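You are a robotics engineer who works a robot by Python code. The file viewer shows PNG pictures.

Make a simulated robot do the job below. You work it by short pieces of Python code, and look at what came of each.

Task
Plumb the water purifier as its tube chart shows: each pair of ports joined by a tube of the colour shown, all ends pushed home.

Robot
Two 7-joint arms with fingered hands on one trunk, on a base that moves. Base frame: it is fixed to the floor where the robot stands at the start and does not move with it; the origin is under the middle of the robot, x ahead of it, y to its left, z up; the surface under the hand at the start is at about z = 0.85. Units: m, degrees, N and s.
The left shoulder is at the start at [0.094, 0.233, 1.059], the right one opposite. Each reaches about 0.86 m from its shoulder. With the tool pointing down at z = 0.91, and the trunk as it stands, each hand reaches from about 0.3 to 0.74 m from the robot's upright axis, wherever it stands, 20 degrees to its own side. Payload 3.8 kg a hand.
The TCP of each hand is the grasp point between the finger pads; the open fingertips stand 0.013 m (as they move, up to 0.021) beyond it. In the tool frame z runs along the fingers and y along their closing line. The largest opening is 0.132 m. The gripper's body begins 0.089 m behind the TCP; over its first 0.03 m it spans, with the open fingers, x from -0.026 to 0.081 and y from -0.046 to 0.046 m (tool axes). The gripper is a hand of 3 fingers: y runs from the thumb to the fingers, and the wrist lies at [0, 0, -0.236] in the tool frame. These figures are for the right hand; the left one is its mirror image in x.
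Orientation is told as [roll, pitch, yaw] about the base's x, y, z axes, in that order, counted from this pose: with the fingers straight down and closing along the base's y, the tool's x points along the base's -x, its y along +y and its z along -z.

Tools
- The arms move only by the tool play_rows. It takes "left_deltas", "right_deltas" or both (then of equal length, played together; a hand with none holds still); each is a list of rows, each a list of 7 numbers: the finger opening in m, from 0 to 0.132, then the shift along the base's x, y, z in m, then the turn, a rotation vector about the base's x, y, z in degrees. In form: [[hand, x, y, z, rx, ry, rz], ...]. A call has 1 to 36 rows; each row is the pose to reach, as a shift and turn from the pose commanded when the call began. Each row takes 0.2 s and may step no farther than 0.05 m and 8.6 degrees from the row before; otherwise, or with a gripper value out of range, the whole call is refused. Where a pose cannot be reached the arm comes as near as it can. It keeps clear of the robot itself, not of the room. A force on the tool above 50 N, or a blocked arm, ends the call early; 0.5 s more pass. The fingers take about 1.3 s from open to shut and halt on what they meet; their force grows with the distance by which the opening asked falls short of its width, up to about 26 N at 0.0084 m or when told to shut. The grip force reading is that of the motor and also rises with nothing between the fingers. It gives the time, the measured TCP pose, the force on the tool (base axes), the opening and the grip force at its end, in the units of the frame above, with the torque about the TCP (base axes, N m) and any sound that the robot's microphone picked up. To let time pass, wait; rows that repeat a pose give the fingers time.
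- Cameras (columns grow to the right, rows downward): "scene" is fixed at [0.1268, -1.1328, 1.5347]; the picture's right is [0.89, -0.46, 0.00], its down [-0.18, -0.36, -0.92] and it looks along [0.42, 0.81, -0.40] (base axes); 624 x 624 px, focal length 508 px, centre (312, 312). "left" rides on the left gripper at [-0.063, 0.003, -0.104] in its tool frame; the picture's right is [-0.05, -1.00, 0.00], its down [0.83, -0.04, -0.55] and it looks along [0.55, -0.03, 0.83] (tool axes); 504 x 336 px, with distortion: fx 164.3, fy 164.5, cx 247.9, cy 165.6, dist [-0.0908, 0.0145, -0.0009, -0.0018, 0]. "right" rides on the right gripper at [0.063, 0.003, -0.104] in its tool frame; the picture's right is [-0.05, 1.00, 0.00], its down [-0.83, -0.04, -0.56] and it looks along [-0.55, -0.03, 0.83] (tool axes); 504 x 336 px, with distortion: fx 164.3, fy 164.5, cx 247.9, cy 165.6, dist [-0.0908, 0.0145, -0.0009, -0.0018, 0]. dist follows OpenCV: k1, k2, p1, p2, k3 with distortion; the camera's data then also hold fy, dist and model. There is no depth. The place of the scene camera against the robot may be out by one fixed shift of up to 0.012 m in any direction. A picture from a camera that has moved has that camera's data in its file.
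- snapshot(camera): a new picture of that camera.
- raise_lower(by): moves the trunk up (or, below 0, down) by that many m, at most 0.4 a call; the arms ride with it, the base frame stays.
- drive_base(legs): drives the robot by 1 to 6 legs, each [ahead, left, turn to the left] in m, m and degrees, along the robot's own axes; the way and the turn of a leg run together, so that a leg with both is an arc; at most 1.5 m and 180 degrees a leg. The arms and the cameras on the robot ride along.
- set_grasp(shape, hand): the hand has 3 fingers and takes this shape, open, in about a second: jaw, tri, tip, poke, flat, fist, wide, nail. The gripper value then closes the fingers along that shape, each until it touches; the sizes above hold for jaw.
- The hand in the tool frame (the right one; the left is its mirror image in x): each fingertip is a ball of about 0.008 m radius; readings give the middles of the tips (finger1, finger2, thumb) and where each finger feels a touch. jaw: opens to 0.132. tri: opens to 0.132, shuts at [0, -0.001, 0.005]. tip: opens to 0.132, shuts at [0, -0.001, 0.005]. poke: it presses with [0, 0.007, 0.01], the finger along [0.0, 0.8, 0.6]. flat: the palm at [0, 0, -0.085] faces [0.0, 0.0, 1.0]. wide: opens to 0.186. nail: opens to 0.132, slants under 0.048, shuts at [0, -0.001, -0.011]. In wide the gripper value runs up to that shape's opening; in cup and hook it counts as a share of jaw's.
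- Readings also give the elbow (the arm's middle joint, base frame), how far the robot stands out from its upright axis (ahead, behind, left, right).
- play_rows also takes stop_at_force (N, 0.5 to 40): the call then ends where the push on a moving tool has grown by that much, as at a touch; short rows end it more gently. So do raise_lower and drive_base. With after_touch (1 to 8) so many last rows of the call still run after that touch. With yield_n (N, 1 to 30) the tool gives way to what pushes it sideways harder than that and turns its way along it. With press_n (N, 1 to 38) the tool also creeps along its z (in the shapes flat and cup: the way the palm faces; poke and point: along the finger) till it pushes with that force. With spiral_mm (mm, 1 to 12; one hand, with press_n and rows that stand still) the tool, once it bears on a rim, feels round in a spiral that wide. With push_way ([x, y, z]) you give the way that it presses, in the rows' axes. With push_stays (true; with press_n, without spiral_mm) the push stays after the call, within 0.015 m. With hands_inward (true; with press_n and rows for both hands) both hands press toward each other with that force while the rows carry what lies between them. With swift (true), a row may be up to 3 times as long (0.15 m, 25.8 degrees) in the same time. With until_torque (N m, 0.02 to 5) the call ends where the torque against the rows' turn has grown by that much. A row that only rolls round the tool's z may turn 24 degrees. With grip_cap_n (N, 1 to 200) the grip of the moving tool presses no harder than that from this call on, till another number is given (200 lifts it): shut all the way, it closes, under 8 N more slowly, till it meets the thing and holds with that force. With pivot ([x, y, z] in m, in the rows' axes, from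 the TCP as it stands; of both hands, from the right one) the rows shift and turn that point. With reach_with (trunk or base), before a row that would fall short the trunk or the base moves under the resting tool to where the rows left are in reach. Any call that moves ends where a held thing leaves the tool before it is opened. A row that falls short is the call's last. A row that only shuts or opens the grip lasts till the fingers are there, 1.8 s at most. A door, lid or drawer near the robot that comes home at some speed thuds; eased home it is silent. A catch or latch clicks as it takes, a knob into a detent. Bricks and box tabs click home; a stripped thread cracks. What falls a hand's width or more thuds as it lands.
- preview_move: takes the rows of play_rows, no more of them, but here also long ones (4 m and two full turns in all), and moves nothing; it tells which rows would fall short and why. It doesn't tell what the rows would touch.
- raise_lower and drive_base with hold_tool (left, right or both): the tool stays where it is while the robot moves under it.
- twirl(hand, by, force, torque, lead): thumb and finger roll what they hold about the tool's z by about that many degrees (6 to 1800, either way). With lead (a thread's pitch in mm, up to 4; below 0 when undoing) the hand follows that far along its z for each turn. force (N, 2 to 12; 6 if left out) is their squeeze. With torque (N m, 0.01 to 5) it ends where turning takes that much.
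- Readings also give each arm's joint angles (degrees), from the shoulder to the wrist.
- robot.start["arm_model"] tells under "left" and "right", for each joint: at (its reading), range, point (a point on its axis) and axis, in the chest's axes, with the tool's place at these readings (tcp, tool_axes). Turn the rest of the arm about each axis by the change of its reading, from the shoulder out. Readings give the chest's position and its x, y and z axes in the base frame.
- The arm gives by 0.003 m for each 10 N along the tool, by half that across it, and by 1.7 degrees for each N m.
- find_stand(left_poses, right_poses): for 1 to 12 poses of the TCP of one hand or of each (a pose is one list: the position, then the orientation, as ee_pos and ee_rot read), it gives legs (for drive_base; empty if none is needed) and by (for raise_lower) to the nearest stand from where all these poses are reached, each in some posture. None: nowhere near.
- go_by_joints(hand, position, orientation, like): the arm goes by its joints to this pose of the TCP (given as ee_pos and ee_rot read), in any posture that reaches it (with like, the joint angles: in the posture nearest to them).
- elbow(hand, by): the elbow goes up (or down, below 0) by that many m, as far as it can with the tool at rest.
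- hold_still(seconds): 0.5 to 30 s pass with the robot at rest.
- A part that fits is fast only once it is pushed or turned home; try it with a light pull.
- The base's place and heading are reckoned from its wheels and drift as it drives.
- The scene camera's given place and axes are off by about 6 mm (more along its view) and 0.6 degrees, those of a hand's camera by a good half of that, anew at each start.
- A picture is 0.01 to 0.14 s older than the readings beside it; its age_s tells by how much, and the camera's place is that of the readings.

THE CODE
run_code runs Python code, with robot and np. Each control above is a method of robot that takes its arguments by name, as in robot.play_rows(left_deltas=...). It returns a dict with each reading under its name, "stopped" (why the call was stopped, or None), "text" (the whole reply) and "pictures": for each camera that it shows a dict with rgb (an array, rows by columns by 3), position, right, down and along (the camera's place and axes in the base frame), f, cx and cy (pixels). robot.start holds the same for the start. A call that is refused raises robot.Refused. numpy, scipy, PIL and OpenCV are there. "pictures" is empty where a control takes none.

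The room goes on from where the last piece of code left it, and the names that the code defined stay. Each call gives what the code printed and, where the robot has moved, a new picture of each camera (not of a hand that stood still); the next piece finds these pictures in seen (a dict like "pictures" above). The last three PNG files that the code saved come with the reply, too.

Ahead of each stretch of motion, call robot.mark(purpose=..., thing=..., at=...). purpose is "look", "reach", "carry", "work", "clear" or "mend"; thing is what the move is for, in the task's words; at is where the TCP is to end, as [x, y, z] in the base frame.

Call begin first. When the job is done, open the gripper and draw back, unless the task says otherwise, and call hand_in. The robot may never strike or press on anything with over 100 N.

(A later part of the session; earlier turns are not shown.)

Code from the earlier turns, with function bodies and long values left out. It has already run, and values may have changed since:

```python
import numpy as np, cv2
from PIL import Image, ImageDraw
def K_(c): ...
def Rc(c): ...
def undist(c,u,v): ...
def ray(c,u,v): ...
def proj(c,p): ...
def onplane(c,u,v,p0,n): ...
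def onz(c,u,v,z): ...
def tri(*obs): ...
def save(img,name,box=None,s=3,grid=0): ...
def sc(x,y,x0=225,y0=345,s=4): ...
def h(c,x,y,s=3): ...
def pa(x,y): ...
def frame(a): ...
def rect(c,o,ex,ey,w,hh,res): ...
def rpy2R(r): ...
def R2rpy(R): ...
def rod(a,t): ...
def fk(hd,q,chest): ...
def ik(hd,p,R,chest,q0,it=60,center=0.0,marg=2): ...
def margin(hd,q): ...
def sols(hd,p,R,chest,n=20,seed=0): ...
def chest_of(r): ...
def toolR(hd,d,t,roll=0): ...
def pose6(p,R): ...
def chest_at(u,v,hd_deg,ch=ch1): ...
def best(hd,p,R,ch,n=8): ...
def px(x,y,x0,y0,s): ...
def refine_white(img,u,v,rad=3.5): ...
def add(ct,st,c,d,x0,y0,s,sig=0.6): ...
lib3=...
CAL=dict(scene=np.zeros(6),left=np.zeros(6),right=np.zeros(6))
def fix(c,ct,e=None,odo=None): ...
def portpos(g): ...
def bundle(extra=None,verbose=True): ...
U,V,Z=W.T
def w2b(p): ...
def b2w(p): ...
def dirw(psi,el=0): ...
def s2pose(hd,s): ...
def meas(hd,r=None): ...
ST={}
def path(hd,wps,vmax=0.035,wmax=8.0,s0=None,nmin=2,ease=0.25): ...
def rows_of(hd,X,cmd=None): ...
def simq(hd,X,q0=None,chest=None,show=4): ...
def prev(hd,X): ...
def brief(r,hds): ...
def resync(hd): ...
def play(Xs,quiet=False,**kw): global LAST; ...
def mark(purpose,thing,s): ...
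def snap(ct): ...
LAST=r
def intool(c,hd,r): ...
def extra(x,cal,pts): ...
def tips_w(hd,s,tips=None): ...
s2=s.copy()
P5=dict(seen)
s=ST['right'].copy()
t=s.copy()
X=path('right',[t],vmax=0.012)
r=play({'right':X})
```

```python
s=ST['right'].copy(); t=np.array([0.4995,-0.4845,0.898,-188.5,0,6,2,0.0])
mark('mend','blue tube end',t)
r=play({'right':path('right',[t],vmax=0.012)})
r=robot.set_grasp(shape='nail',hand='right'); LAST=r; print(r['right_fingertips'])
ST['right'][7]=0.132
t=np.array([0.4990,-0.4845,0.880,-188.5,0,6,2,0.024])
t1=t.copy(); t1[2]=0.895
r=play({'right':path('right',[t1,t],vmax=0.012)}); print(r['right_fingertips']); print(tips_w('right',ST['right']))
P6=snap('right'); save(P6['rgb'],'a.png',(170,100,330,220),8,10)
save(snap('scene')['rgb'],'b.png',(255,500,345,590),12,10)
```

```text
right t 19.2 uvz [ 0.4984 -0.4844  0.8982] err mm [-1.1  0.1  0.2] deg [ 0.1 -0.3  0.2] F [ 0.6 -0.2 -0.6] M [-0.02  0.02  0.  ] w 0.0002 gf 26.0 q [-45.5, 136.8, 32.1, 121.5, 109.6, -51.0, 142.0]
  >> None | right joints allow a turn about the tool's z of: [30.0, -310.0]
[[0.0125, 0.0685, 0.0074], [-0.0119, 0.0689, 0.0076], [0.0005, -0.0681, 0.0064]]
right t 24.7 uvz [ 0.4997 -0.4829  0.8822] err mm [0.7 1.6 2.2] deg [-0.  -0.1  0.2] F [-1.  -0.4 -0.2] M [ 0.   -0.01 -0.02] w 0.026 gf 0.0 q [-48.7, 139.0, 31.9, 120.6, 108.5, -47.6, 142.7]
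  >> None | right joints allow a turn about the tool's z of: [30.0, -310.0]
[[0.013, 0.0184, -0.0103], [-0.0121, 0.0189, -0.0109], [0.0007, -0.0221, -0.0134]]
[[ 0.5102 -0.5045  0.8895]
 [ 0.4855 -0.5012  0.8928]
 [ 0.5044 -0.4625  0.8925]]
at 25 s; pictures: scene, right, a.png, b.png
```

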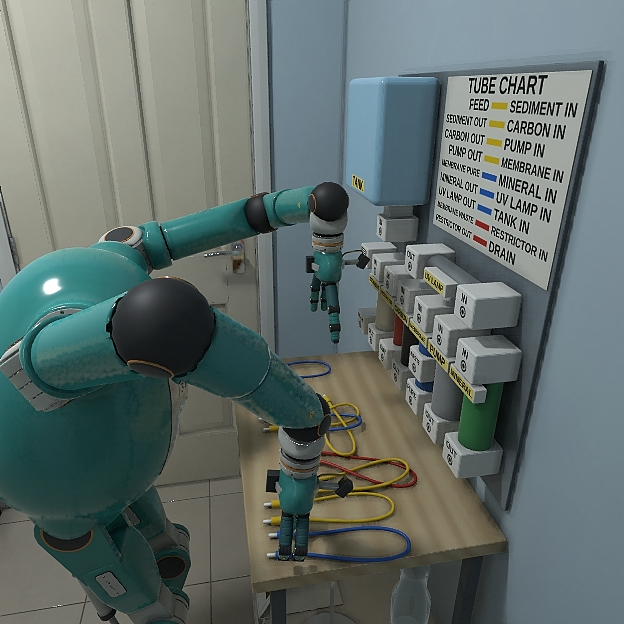

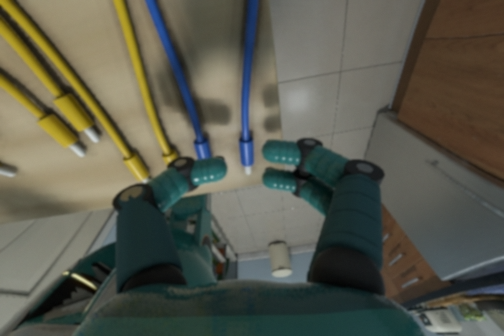

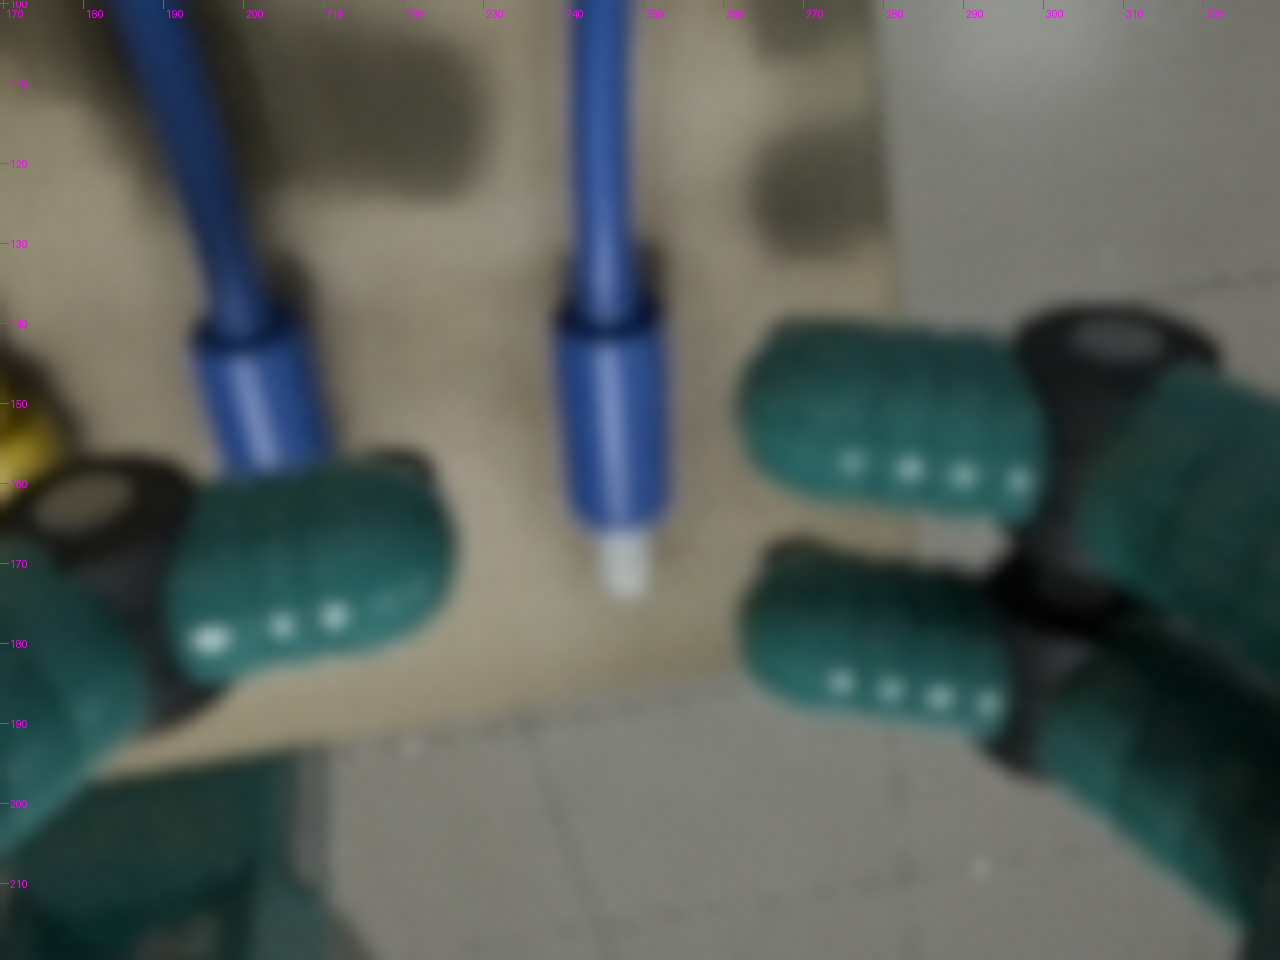

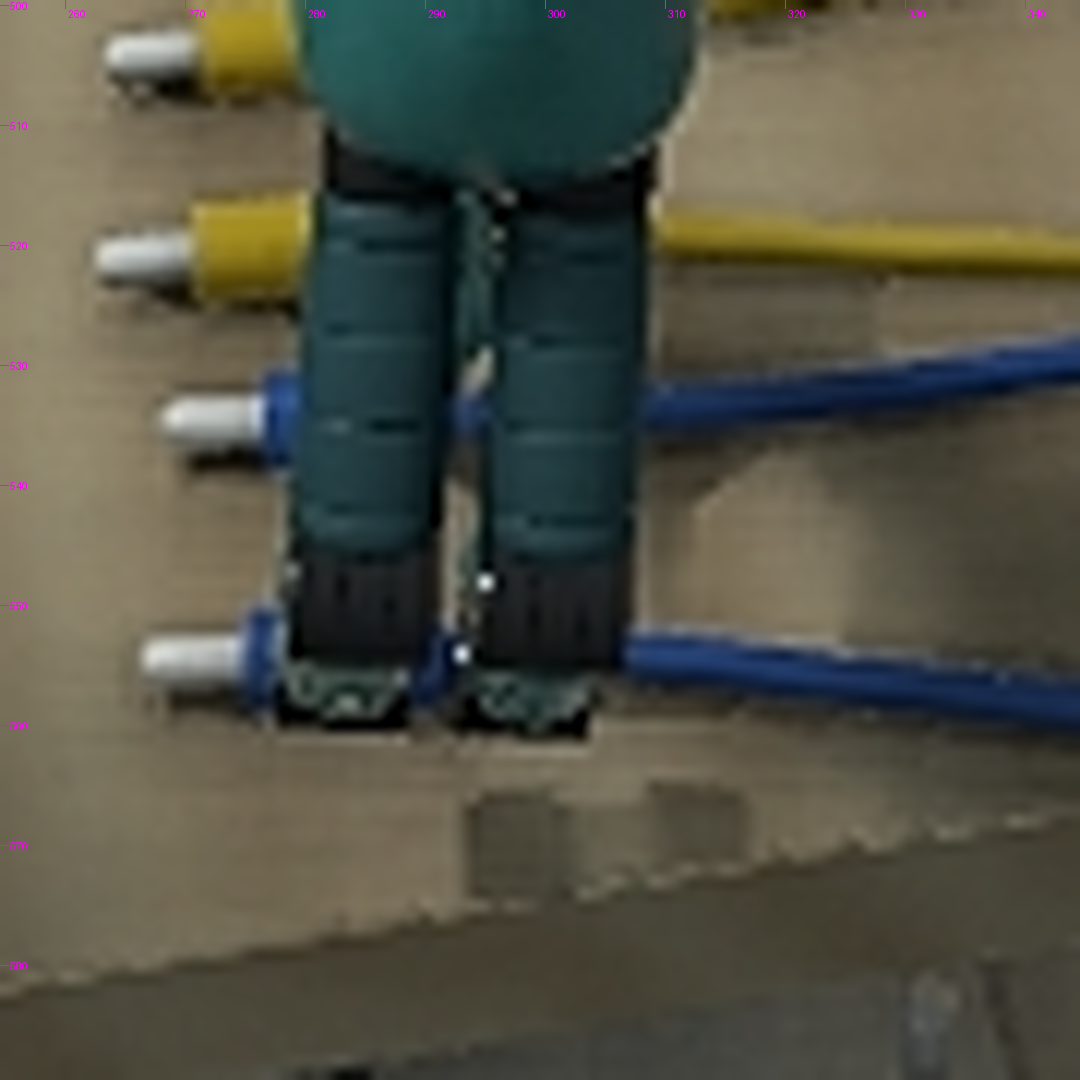

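```python
r6=LAST
ct=intool(fix(P6,'right'),'right',r6)
for nm,pp,xx in [('f1 dip',(1118,340),0.021),('th dip',(85,500),0.009),('f1 tip',(818,405),0.012),('f2 tip',(812,630),-0.012),('th tip',(380,550),0),('th nail',(425,458),0.004),('f2 nail',(775,545),-0.008)]:
    print(nm,onplane(ct,*px(*pp,170,100,8),[xx,0,0],[1,0,0]))
print([ (proj(ct,t)-[170,100]+.5)*8 for t in r6['right_fingertips']])
c=fix(P6,'right')
im=rect(c,w2b([0.55,-0.43,0.8586]),-V,-U,0.1,0.1,0.0001); Image.fromarray(im).save('c.png')
save(P6['rgb'],'a.png',(200,140,290,200),14,10)
```

```text
f1 dip [ 0.021   0.0389 -0.0194]
th dip [ 0.009  -0.0404 -0.0155]
f1 tip [ 0.012   0.0187 -0.0108]
f2 tip [-0.012   0.0191 -0.0094]
th tip [ 0.     -0.0184 -0.0111]
th nail [ 0.004  -0.015  -0.0027]
f2 nail [-0.008   0.0164 -0.0013]
[array([814.6629, 391.5367]), array([812.278 , 641.5697]), array([331.9342, 560.9019])]
at 25 s; pictures: c.png, a.png
```

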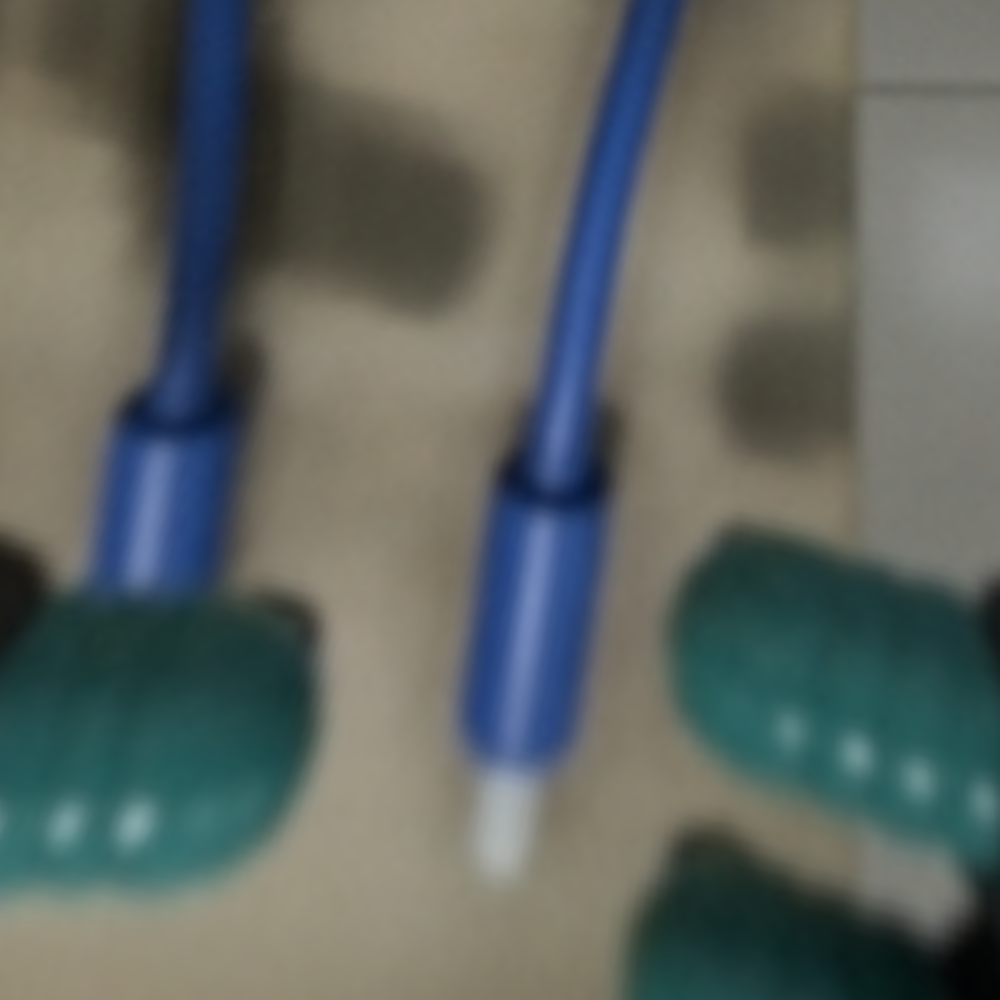

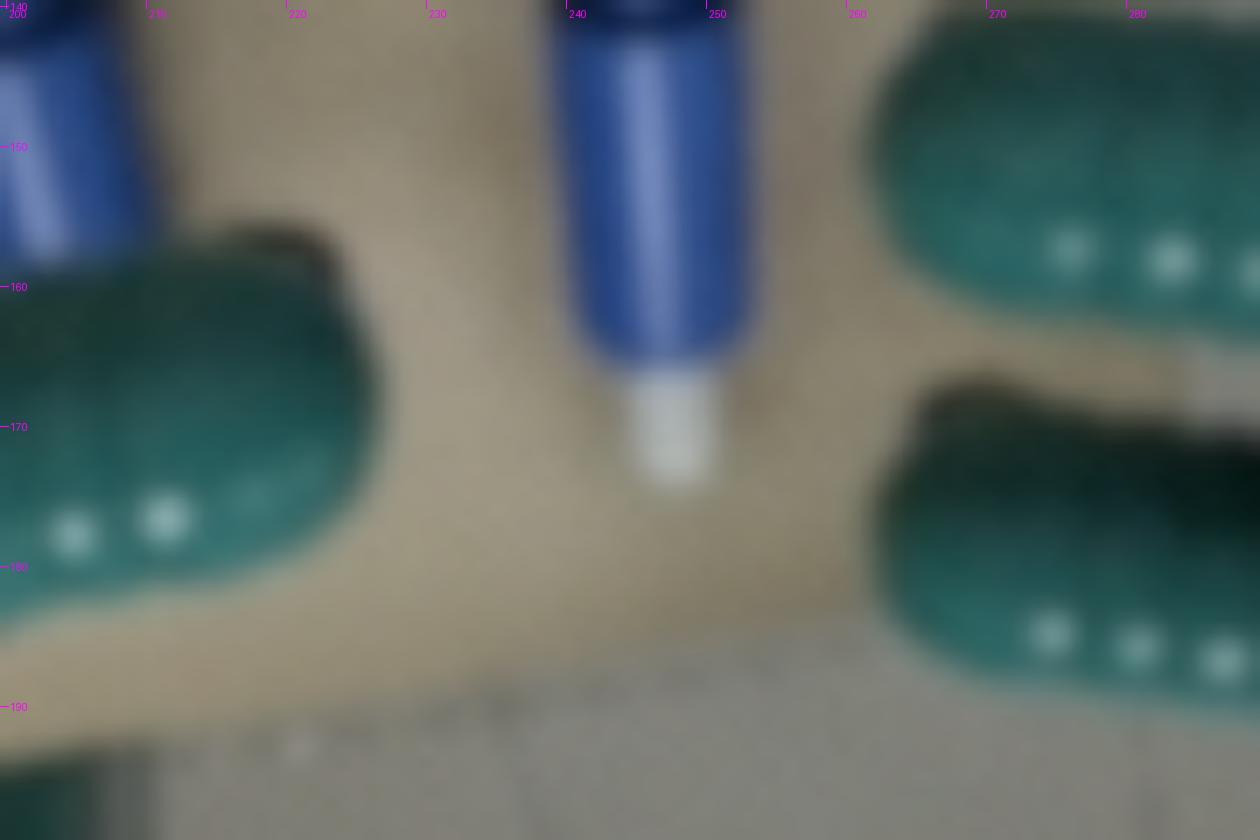

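```python
t=np.array([0.4985,-0.4845,0.888,-188.5,0,9,4,0.024])
mark('mend','blue tube end',t)
r=play({'right':path('right',[t],vmax=0.012)})
r=robot.set_grasp(shape='jaw',hand='right'); LAST=r; print(r['right_fingertips'])
ST['right'][7]=0.132
t1=t.copy(); t1[2]=0.885
t2=t.copy(); t2[2]=0.869; t2[0]=0.4975
r=play({'right':path('right',[t1,t2],vmax=0.012)}); print(r['right_fingertips']); print(tips_w('right',ST['right']))
P6=snap('right'); save(P6['rgb'],'a.png',(170,100,330,220),8,10)
```

```text
right t 25.7 uvz [ 0.4985 -0.4848  0.8885] err mm [ 0.  -0.3  0.5] deg [-0.2 -0.2  0.3] F [-0.8  0.5 -0.4] M [-0.01  0.03  0.03] w 0.0238 gf 0.1 q [-48.6, 141.0, 32.9, 118.4, 112.6, -51.7, 140.8]
  >> None | right joints allow a turn about the tool's z of: [30.0, -310.0]
[[0.0122, 0.0693, 0.0062], [-0.012, 0.069, 0.0051], [-0.0001, -0.0719, 0.0044]]
right t 31.0 uvz [ 0.4986 -0.4858  0.8692] err mm [ 1.1 -1.3  0.2] deg [-0.2 -0.2  0.3] F [ 0.1 -0.4 -0.2] M [-0.01  0.02  0.  ] w 0.026 gf 9.0 q [-51.8, 143.1, 32.6, 117.7, 111.3, -48.3, 141.6]
  >> None | right joints allow a turn about the tool's z of: [30.0, -310.0]
[[0.0124, 0.0196, 0.0055], [-0.0118, 0.0186, 0.0044], [0.0005, -0.0198, 0.003]]
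[[ 0.5058 -0.506   0.863 ]
 [ 0.4825 -0.5012  0.8678]
 [ 0.5004 -0.4652  0.8646]]
at 31 s; pictures: scene, right, a.png
```

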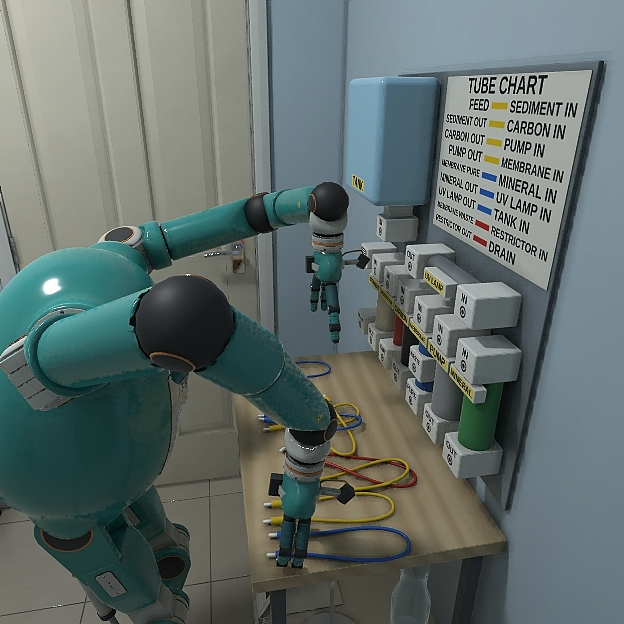

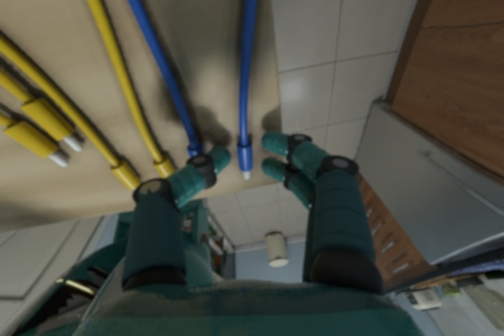

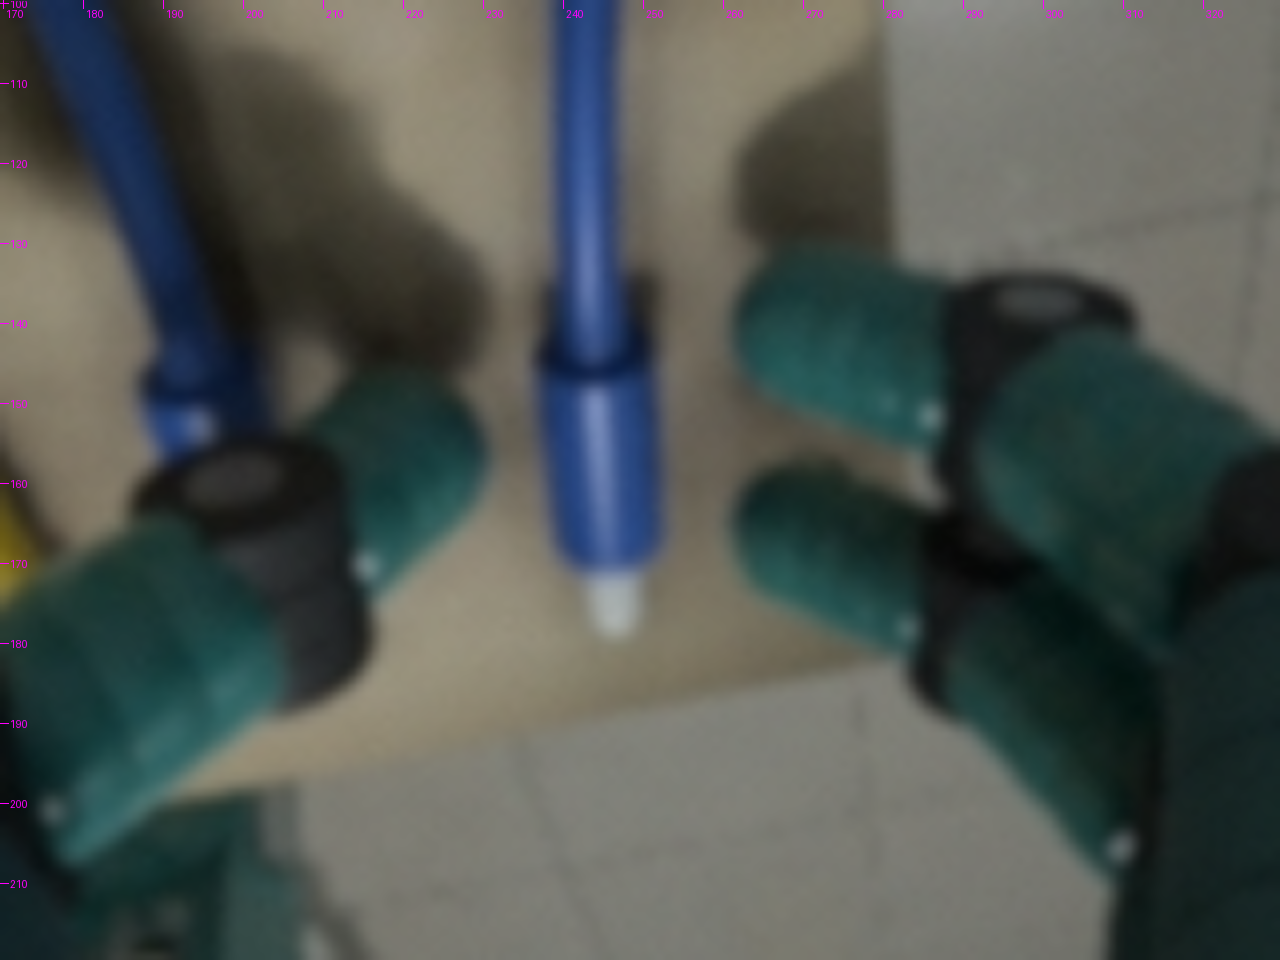

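```python
s=ST['right'].copy(); s[1]+=0.001; s[6]=5
mark('reach','blue tube end',s)
r=play({'right':[s]*6},press_n=5,push_way=[0,0,-1]); print(r['right_fingertips'],r.get('right_touch'),r.get('right_mean force')); print(tips_w('right',ST['right']))
```

```text
right t 32.4 uvz [ 0.4976 -0.4828  0.8667] err mm [ 0.1  0.7 -2.3] deg [-0.2 -0.1  0.5] F [-0.3 -0.3  5.8] M [ 0.12 -0.04  0.02] w 0.0231 gf 0.0 q [-52.3, 144.5, 32.7, 117.5, 111.1, -48.0, 142.8]
  >> None | right joints allow a turn about the tool's z of: [30.0, -320.0]
[[0.0124, 0.0201, 0.0056], [-0.0114, 0.0201, 0.0053], [0.0005, -0.0197, 0.0047]] [None, None, [0.0046, -0.0217, 0.014]] [-0.41, 0.18, 3.78]
[[ 0.5059 -0.5049  0.8611]
 [ 0.4828 -0.5012  0.865 ]
 [ 0.5    -0.4637  0.8602]]
at 32 s; pictures: scene, right
```

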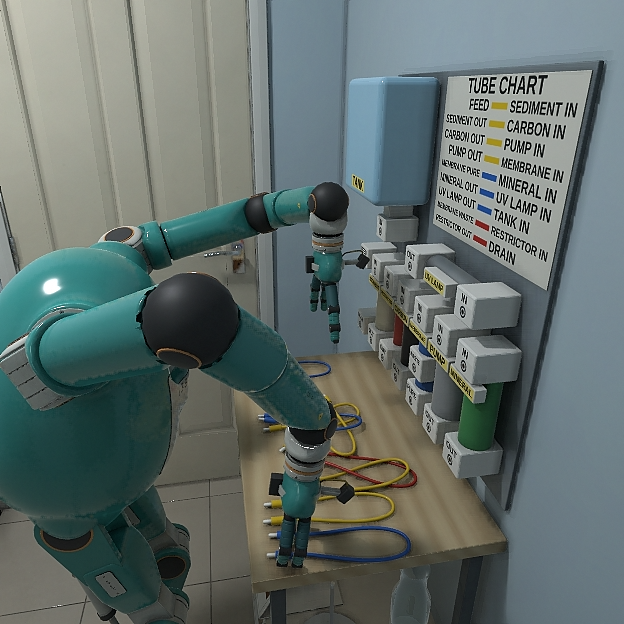

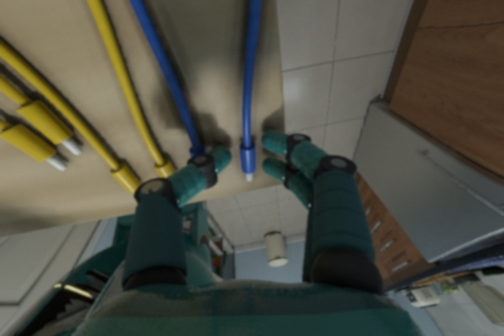

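```python
p,R=meas('right'); print(b2w(p+R@np.array(LAST['right_touch'][2])))
ZT=[0.8503,0.0004]
exec(lib3.replace("x[33]-0.007)/0.0015","x[33]-0.006)/0.001").replace("ZT=[0.85,0.005]","ZT=[0.8503,0.0004]"))
x,cal,pts=bundle(extra); CAL.update(cal); G=x[21:33].copy(); PORT=portpos(G); ZTAB=x[33]; zc=ZTAB+0.006
def plug_lines(c,front,d,R1=0.006,L=0.026,Ls=0.014,R2=0.003):
    d=d/np.linalg.norm(d); a=np.cross(d,Z); a/=np.linalg.norm(a); b=np.cross(a,d); th=np.linspace(0,2*np.pi,25)
    circ=lambda o,r: o+r*(np.cos(th)[:,None]*a+np.sin(th)[:,None]*b)
    out=[circ(front,R1),circ(front-L*d,R1),circ(front+(Ls-R2)*d,R2)]
    for o0,o1,r_ in [(front,front-L*d,R1),(front,front+(Ls-R2)*d,R2)]:
        n=np.cross(d,o0-c['position']); n/=np.linalg.norm(n)
        out+= [np.array([o0+n*r_,o1+n*r_]),np.array([o0-n*r_,o1-n*r_])]
    out.append(np.array([front+(Ls-R2)*d,front+Ls*d]))
    return [proj(c,l) for l in out]
def overlay(c,name,box,s,lines=(),pts=(),grid=10,gain=1.0):
    box=[int(round(t)) for t in box]; box[0]=max(box[0],0); box[1]=max(box[1],0)
    save(np.clip(c['rgb']*gain,0,255).astype(np.uint8),name,box,s,grid); I=Image.open(name); d=ImageDraw.Draw(I); o=np.array(box[:2])
    for l in lines: d.line([tuple((q-o+.5)*s-.5) for q in l],fill=(0,255,255))
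    for q in pts:
        X_,Y_=(np.array(q)-o+.5)*s-.5; d.line([X_-6,Y_,X_+6,Y_],fill=(0,255,0)); d.line([X_,Y_-6,X_,Y_+6],fill=(0,255,0))
    I.save(name)
c=fix(seen['right'],'right'); 
fr=w2b([0.4760,-0.4808,zc]); d=dirw(172)
tp=[p+R@np.array(t) for t in LAST['right_fingertips']]
overlay(c,'a.png',(205,115,295,195),12,plug_lines(c,fr,d),proj(c,tp))
cs=fix(seen['scene'],'scene'); overlay(cs,'b.png',(255,520,320,580),14,plug_lines(cs,fr,d),proj(cs,tp))
print([(fr-t)@d for t in tp])
```

```text
[ 0.5028 -0.463   0.8503]
scene [-8.6009  5.8372 -5.4316] [-0.1887 -0.4567 -0.7539]
left [ 2.0376 -2.3304  4.4994] [-0.0927  0.3001  0.2525]
right [ 2.13    0.4448 -0.0745] [-0.0509  0.408   0.1033]
odo [-3.0704  2.4089] -0.2190838724961191 table 0.8503557948207454
grid -15.600603903576074 [ 0.775   0.0905  0.0896  0.9682  1.1473  1.0429 -0.0189  1.2448 -0.2034 -0.4213  1.226 ]
rms 0.6098249745887689
   scene 2 drain [0.3274 1.2588]
   right 1 feed [-0.9778 -0.0656]
[np.float64(0.033005175604508545), np.float64(0.009534043610480134), np.float64(0.021422152388941816)]
at 32 s; pictures: a.png, b.png
```

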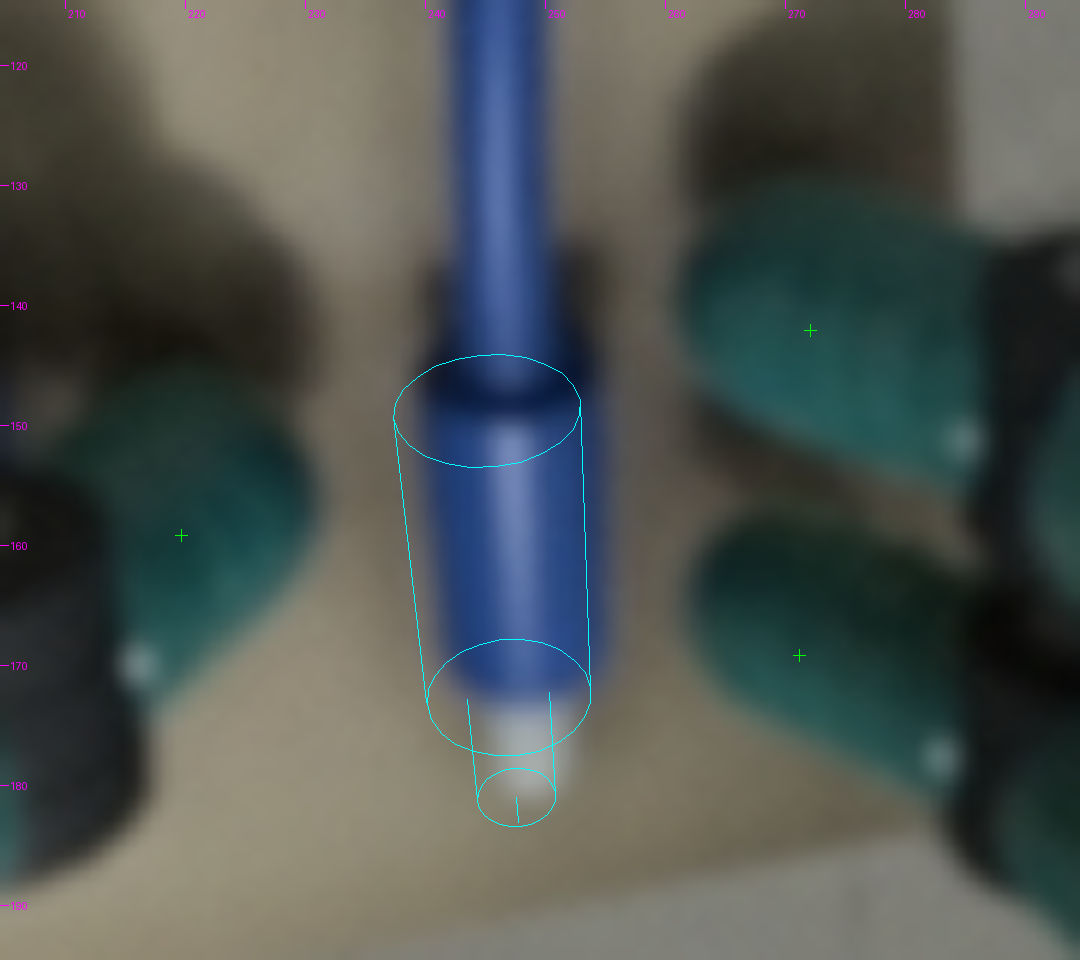

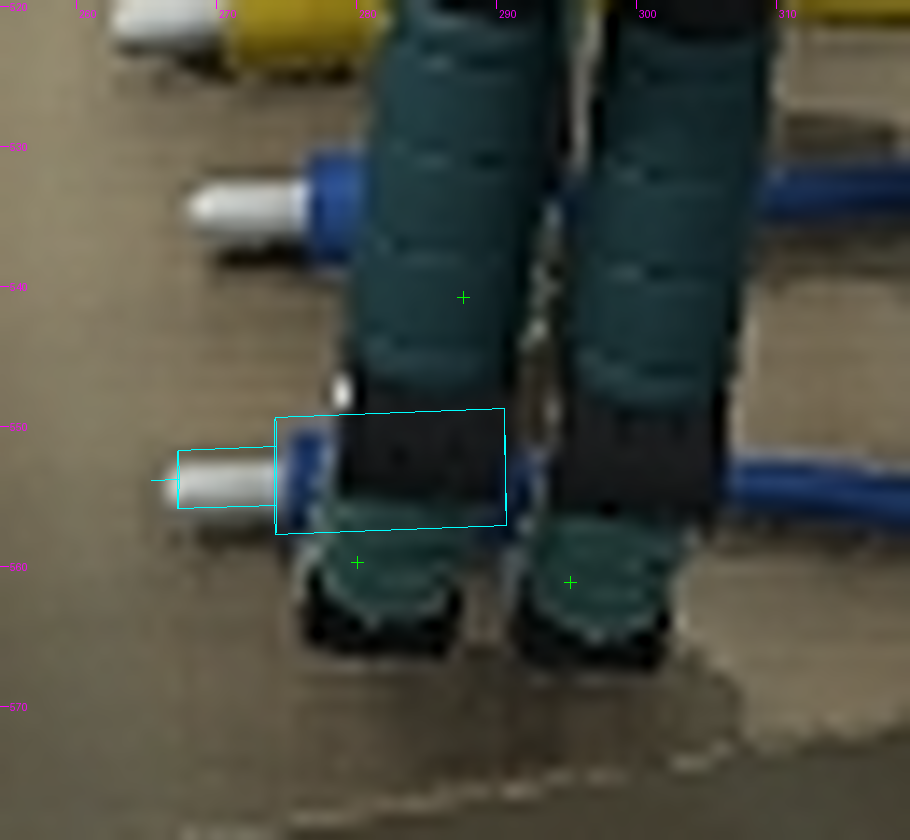

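```python
s=ST['right'].copy(); s[0]-=0.0018; s[1]-=0.0005; s[5]=5; s[6]=3.0; s[4]=0; s[2]-=0.0003
s2=s.copy(); s2[7]=0
m=(ST['right']+s)/2
r=play({'right':[m,s,s,s,s2,s2]},press_n=4,push_way=[0,0,-1]); print(r['right_fingertips'],r.get('right_touch'),r.get('right_mean force')); print(tips_w('right',ST['right']))
```

```text
right t 34.9 uvz [ 0.498  -0.4821  0.8684] err mm [2.2 1.1 2. ] deg [ 0.   0.1 -0.3] F [-0.2 -3.1  7.2] M [-0.01  0.04  0.01] w 0.0019 gf 5.3 q [-50.0, 141.5, 30.5, 121.2, 105.7, -44.5, 146.1]
  >> None | right joints allow a turn about the tool's z of: [30.0, -320.0]
[[0.0127, 0.0085, 0.006], [-0.0128, 0.0095, 0.005], [-0.0003, -0.0061, 0.0015]] [[0.0045, 0.0073, 0.0072], [-0.01, 0.0052, 0.0079], [-0.0002, -0.0032, 0.0063]] [0.14, 0.19, 4.0]
[[ 0.5087 -0.4927  0.8617]
 [ 0.4836 -0.4898  0.8651]
 [ 0.4984 -0.4761  0.8666]]
at 35 s; pictures: scene, right
```

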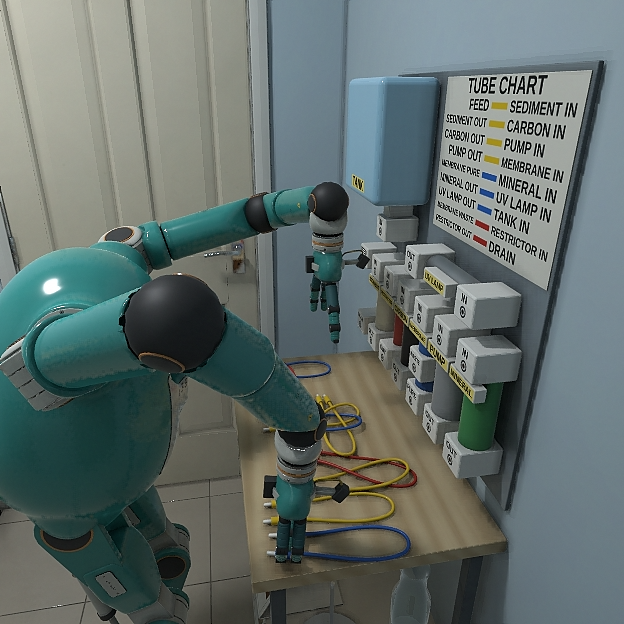

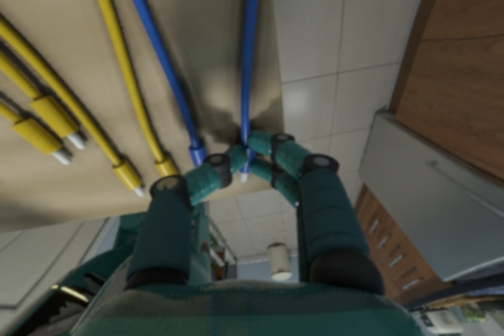

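```python
p,R=meas('right'); c=fix(seen['right'],'right'); fr=w2b([0.4785,-0.4822,zc])
tp=[p+R@np.array(t) for t in LAST['right_fingertips']]; tc=[p+R@np.array(t) for t in LAST['right_touch']]
print([b2w(t) for t in tc])
overlay(c,'a.png',(205,115,295,195),12,plug_lines(c,fr,d),proj(c,tp+tc),gain=1.5)
cs=fix(seen['scene'],'scene'); overlay(cs,'b.png',(255,520,320,580),14,plug_lines(cs,fr,d),proj(cs,tp))
```

```text
[array([ 0.5007, -0.4903,  0.8612]), array([ 0.4867, -0.4861,  0.8617]), array([ 0.4977, -0.4792,  0.862 ])]
at 35 s; pictures: a.png, b.png
```

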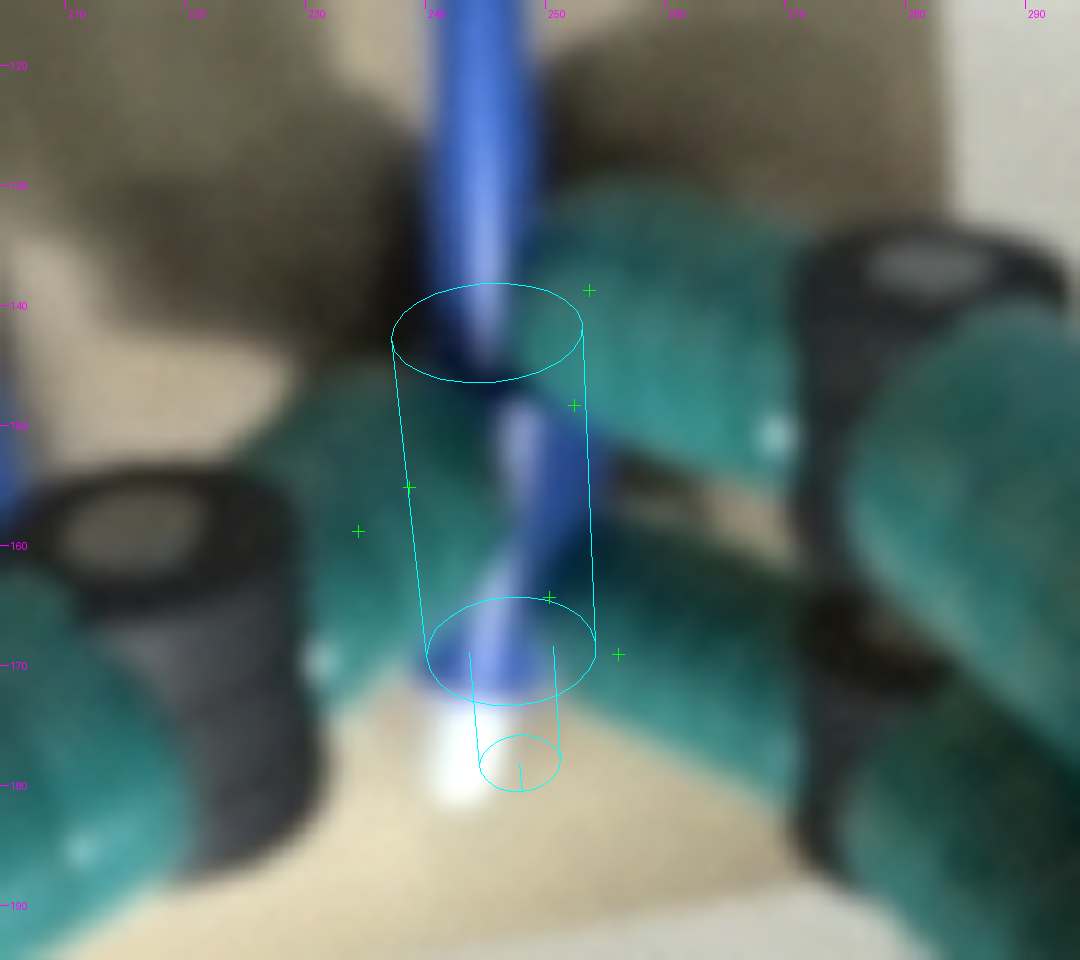

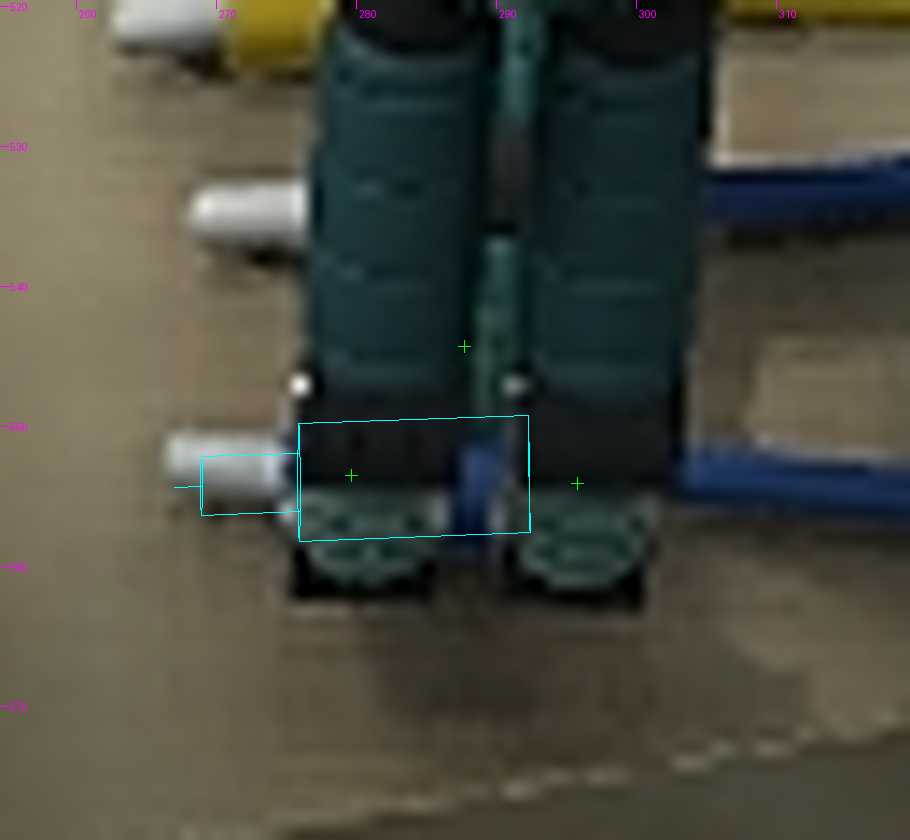

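```python
s=ST['right'].copy(); s[7]=0.022
t=np.array([0.494,-0.492,0.892,-186,0,4,1,0.026])
mark('mend','blue tube end',t)
r=play({'right':path('right',[s,t],vmax=0.012)})
r=robot.set_grasp(shape='nail',hand='right'); LAST=r; print(r['right_fingertips'])
ST['right'][7]=0.132
NP={}
for w in (0.085,0.065):
    s=ST['right'].copy(); s[7]=w; s[1]-=0.006
    r=play({'right':[s,s]},quiet=True); print(w,r['right_gripper_width'],r['right_fingertips']); NP[w]=(snap('right'),r)
for w,n in zip(NP,'ab'):
    save(NP[w][0]['rgb'],n+'.png',(110,90,390,230),5,10)
```

```text
right t 38.4 uvz [ 0.4907 -0.4922  0.8891] err mm [-3.3 -0.2 -2.9] deg [ 0.2 -0.1 -0.2] F [ 0.1  0.5 -0.8] M [ 0.    0.   -0.01] w 0.0258 gf 0.1 q [-44.3, 134.4, 28.7, 124.0, 105.2, -47.8, 141.1]
  >> None | right joints allow a turn about the tool's z of: [40.0, -310.0]
[[0.0126, 0.0727, 0.0059], [-0.0119, 0.072, 0.0055], [0.0003, -0.073, 0.0054]]
0.085 0.0963 [[0.0114, 0.0533, 0.0048], [-0.012, 0.0531, 0.0049], [-0.0006, -0.0569, 0.0046]]
0.065 0.0678 [[0.0121, 0.0405, 0.0026], [-0.0118, 0.041, 0.002], [0.0004, -0.0422, 0.0022]]
at 41 s; pictures: scene, right, a.png, b.png
```

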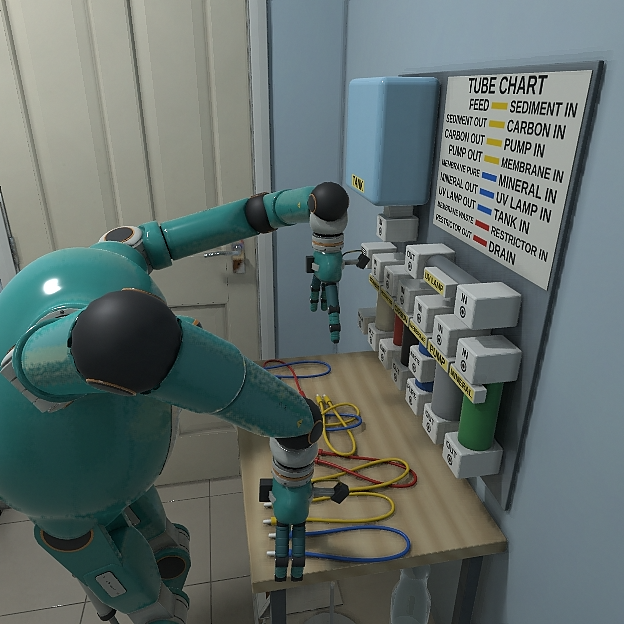

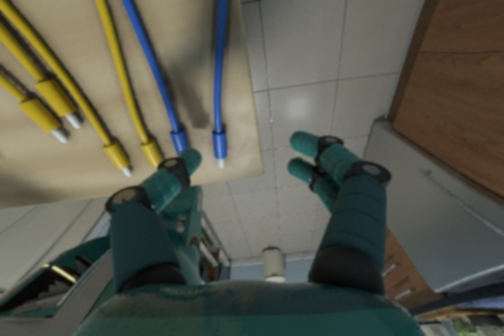

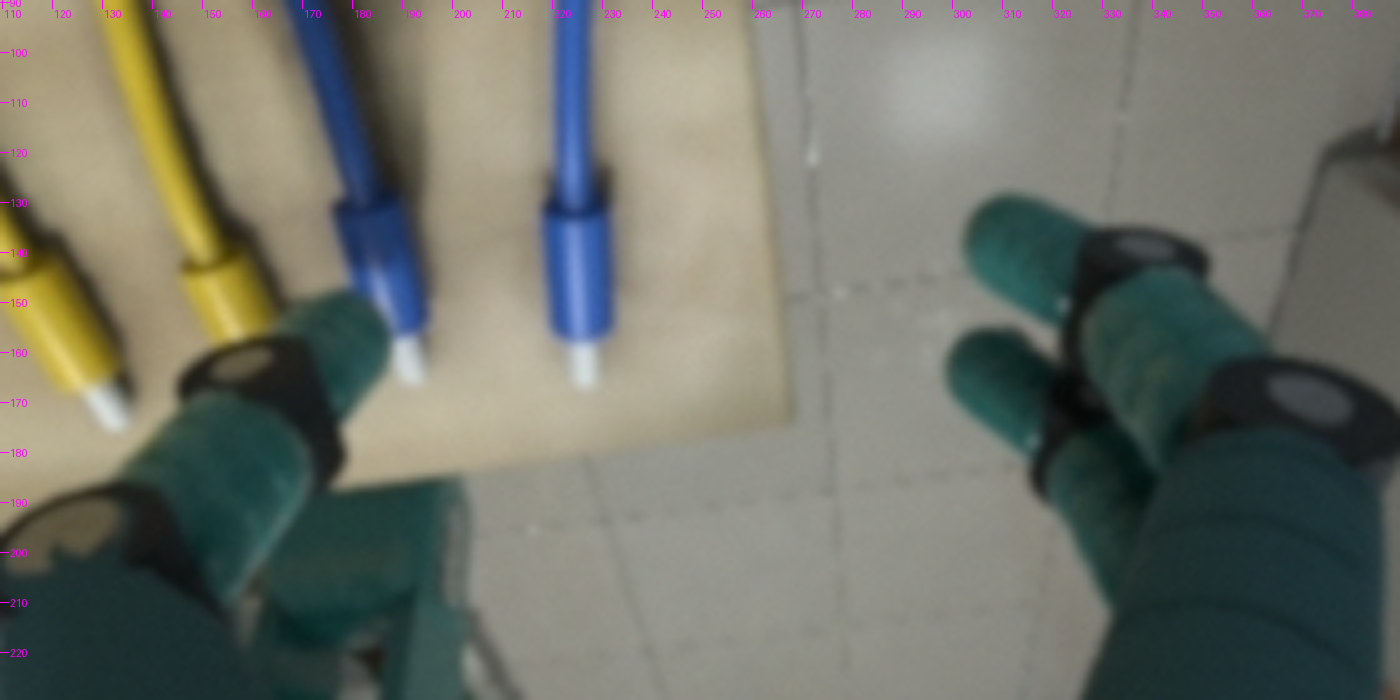

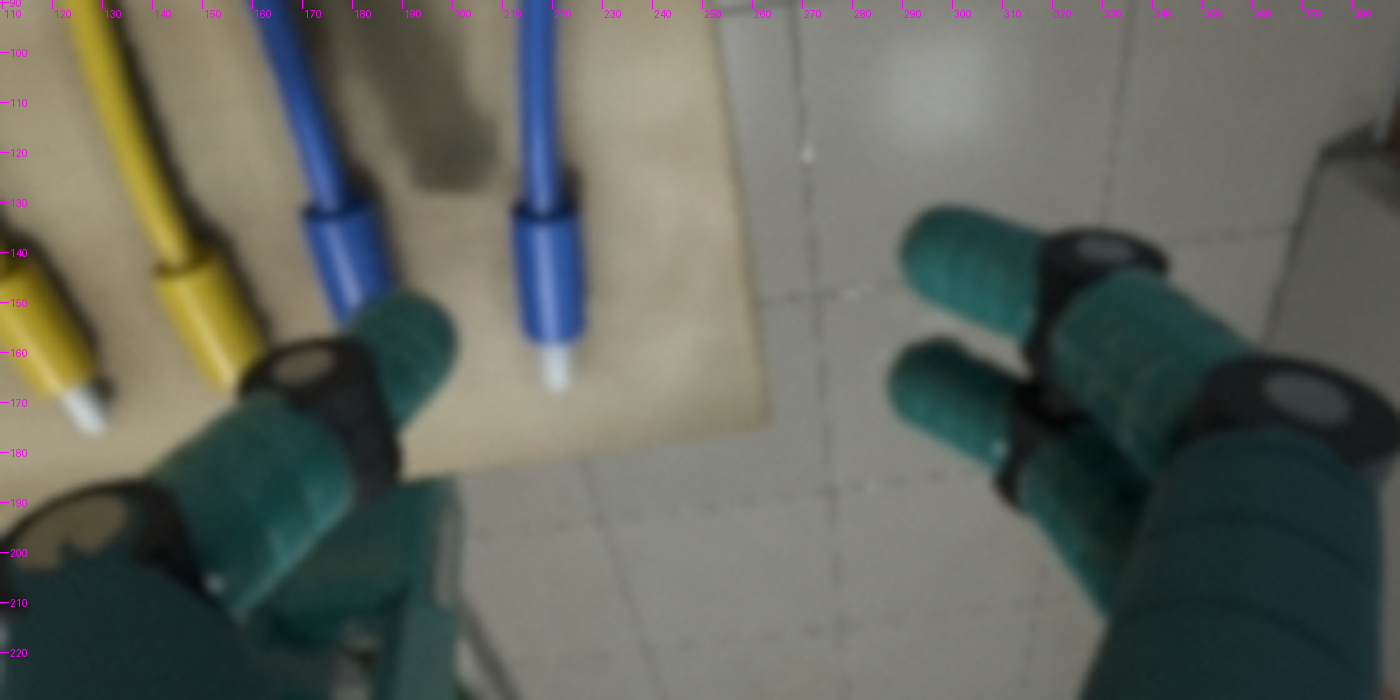

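```python
a=np.array([0.4885,-0.5065,0.875,-186,0,4,1,0.065])
b=a.copy(); b[2]=0.8645; b[1]=-0.5075
c_=b.copy(); c_[1]=-0.5305; c_[0]=0.4895
mark('mend','blue tube end',c_)
X=np.vstack([path('right',[a,b],vmax=0.01),path('right',[c_],s0=b,vmax=0.008)])
r=play({'right':X}); print(tips_w('right',ST['right']))
e=c_.copy(); e[2]=0.872; e[1]=-0.512; e[7]=0.04
f=e.copy(); f[1]=-0.503; f[0]=0.494; f[7]=0.024; f[2]=0.868
r=play({'right':path('right',[e,f],vmax=0.006)}); print(r['right_fingertips']); print(tips_w('right',ST['right']))
c=fix(snap('right'),'right'); p,R=meas('right'); tp=[p+R@np.array(t) for t in LAST['right_fingertips']]
overlay(c,'a.png',(175,105,315,205),9,plug_lines(c,w2b([0.478,-0.502,zc]),dirw(180)),proj(c,tp))
```

```text
right t 43.6 uvz [ 0.487  -0.5309  0.8602] err mm [-2.5 -0.4 -4.3] deg [ 0.2 -0.  -0.3] F [-0.2  0.1  0.5] M [ 0.02 -0.01  0.02] w 0.0655 gf 0.1 q [-48.4, 131.9, 25.5, 120.3, 103.0, -44.6, 135.5]
  >> None | right joints allow a turn about the tool's z of: [40.0, -310.0]
[[ 0.4969 -0.5722  0.8639]
 [ 0.474  -0.5701  0.8655]
 [ 0.4936 -0.4889  0.864 ]]
right t 45.7 uvz [ 0.4913 -0.5054  0.8644] err mm [-2.7 -2.4 -3.6] deg [ 0.1 -0.  -0.2] F [-0.  -0.2  0.4] M [ 0.04  0.02 -0.01] w 0.0263 gf 6.3 q [-48.7, 136.2, 27.4, 121.7, 103.7, -43.4, 140.1]
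  >> None | right joints allow a turn about the tool's z of: [40.0, -310.0]
[[0.0122, 0.0202, -0.0111], [-0.0123, 0.0198, -0.0114], [0.0001, -0.0223, -0.0128]]
[[ 0.5048 -0.5243  0.8786]
 [ 0.4805 -0.5213  0.8806]
 [ 0.4973 -0.4807  0.8804]]
at 46 s; pictures: scene, right, a.png
```

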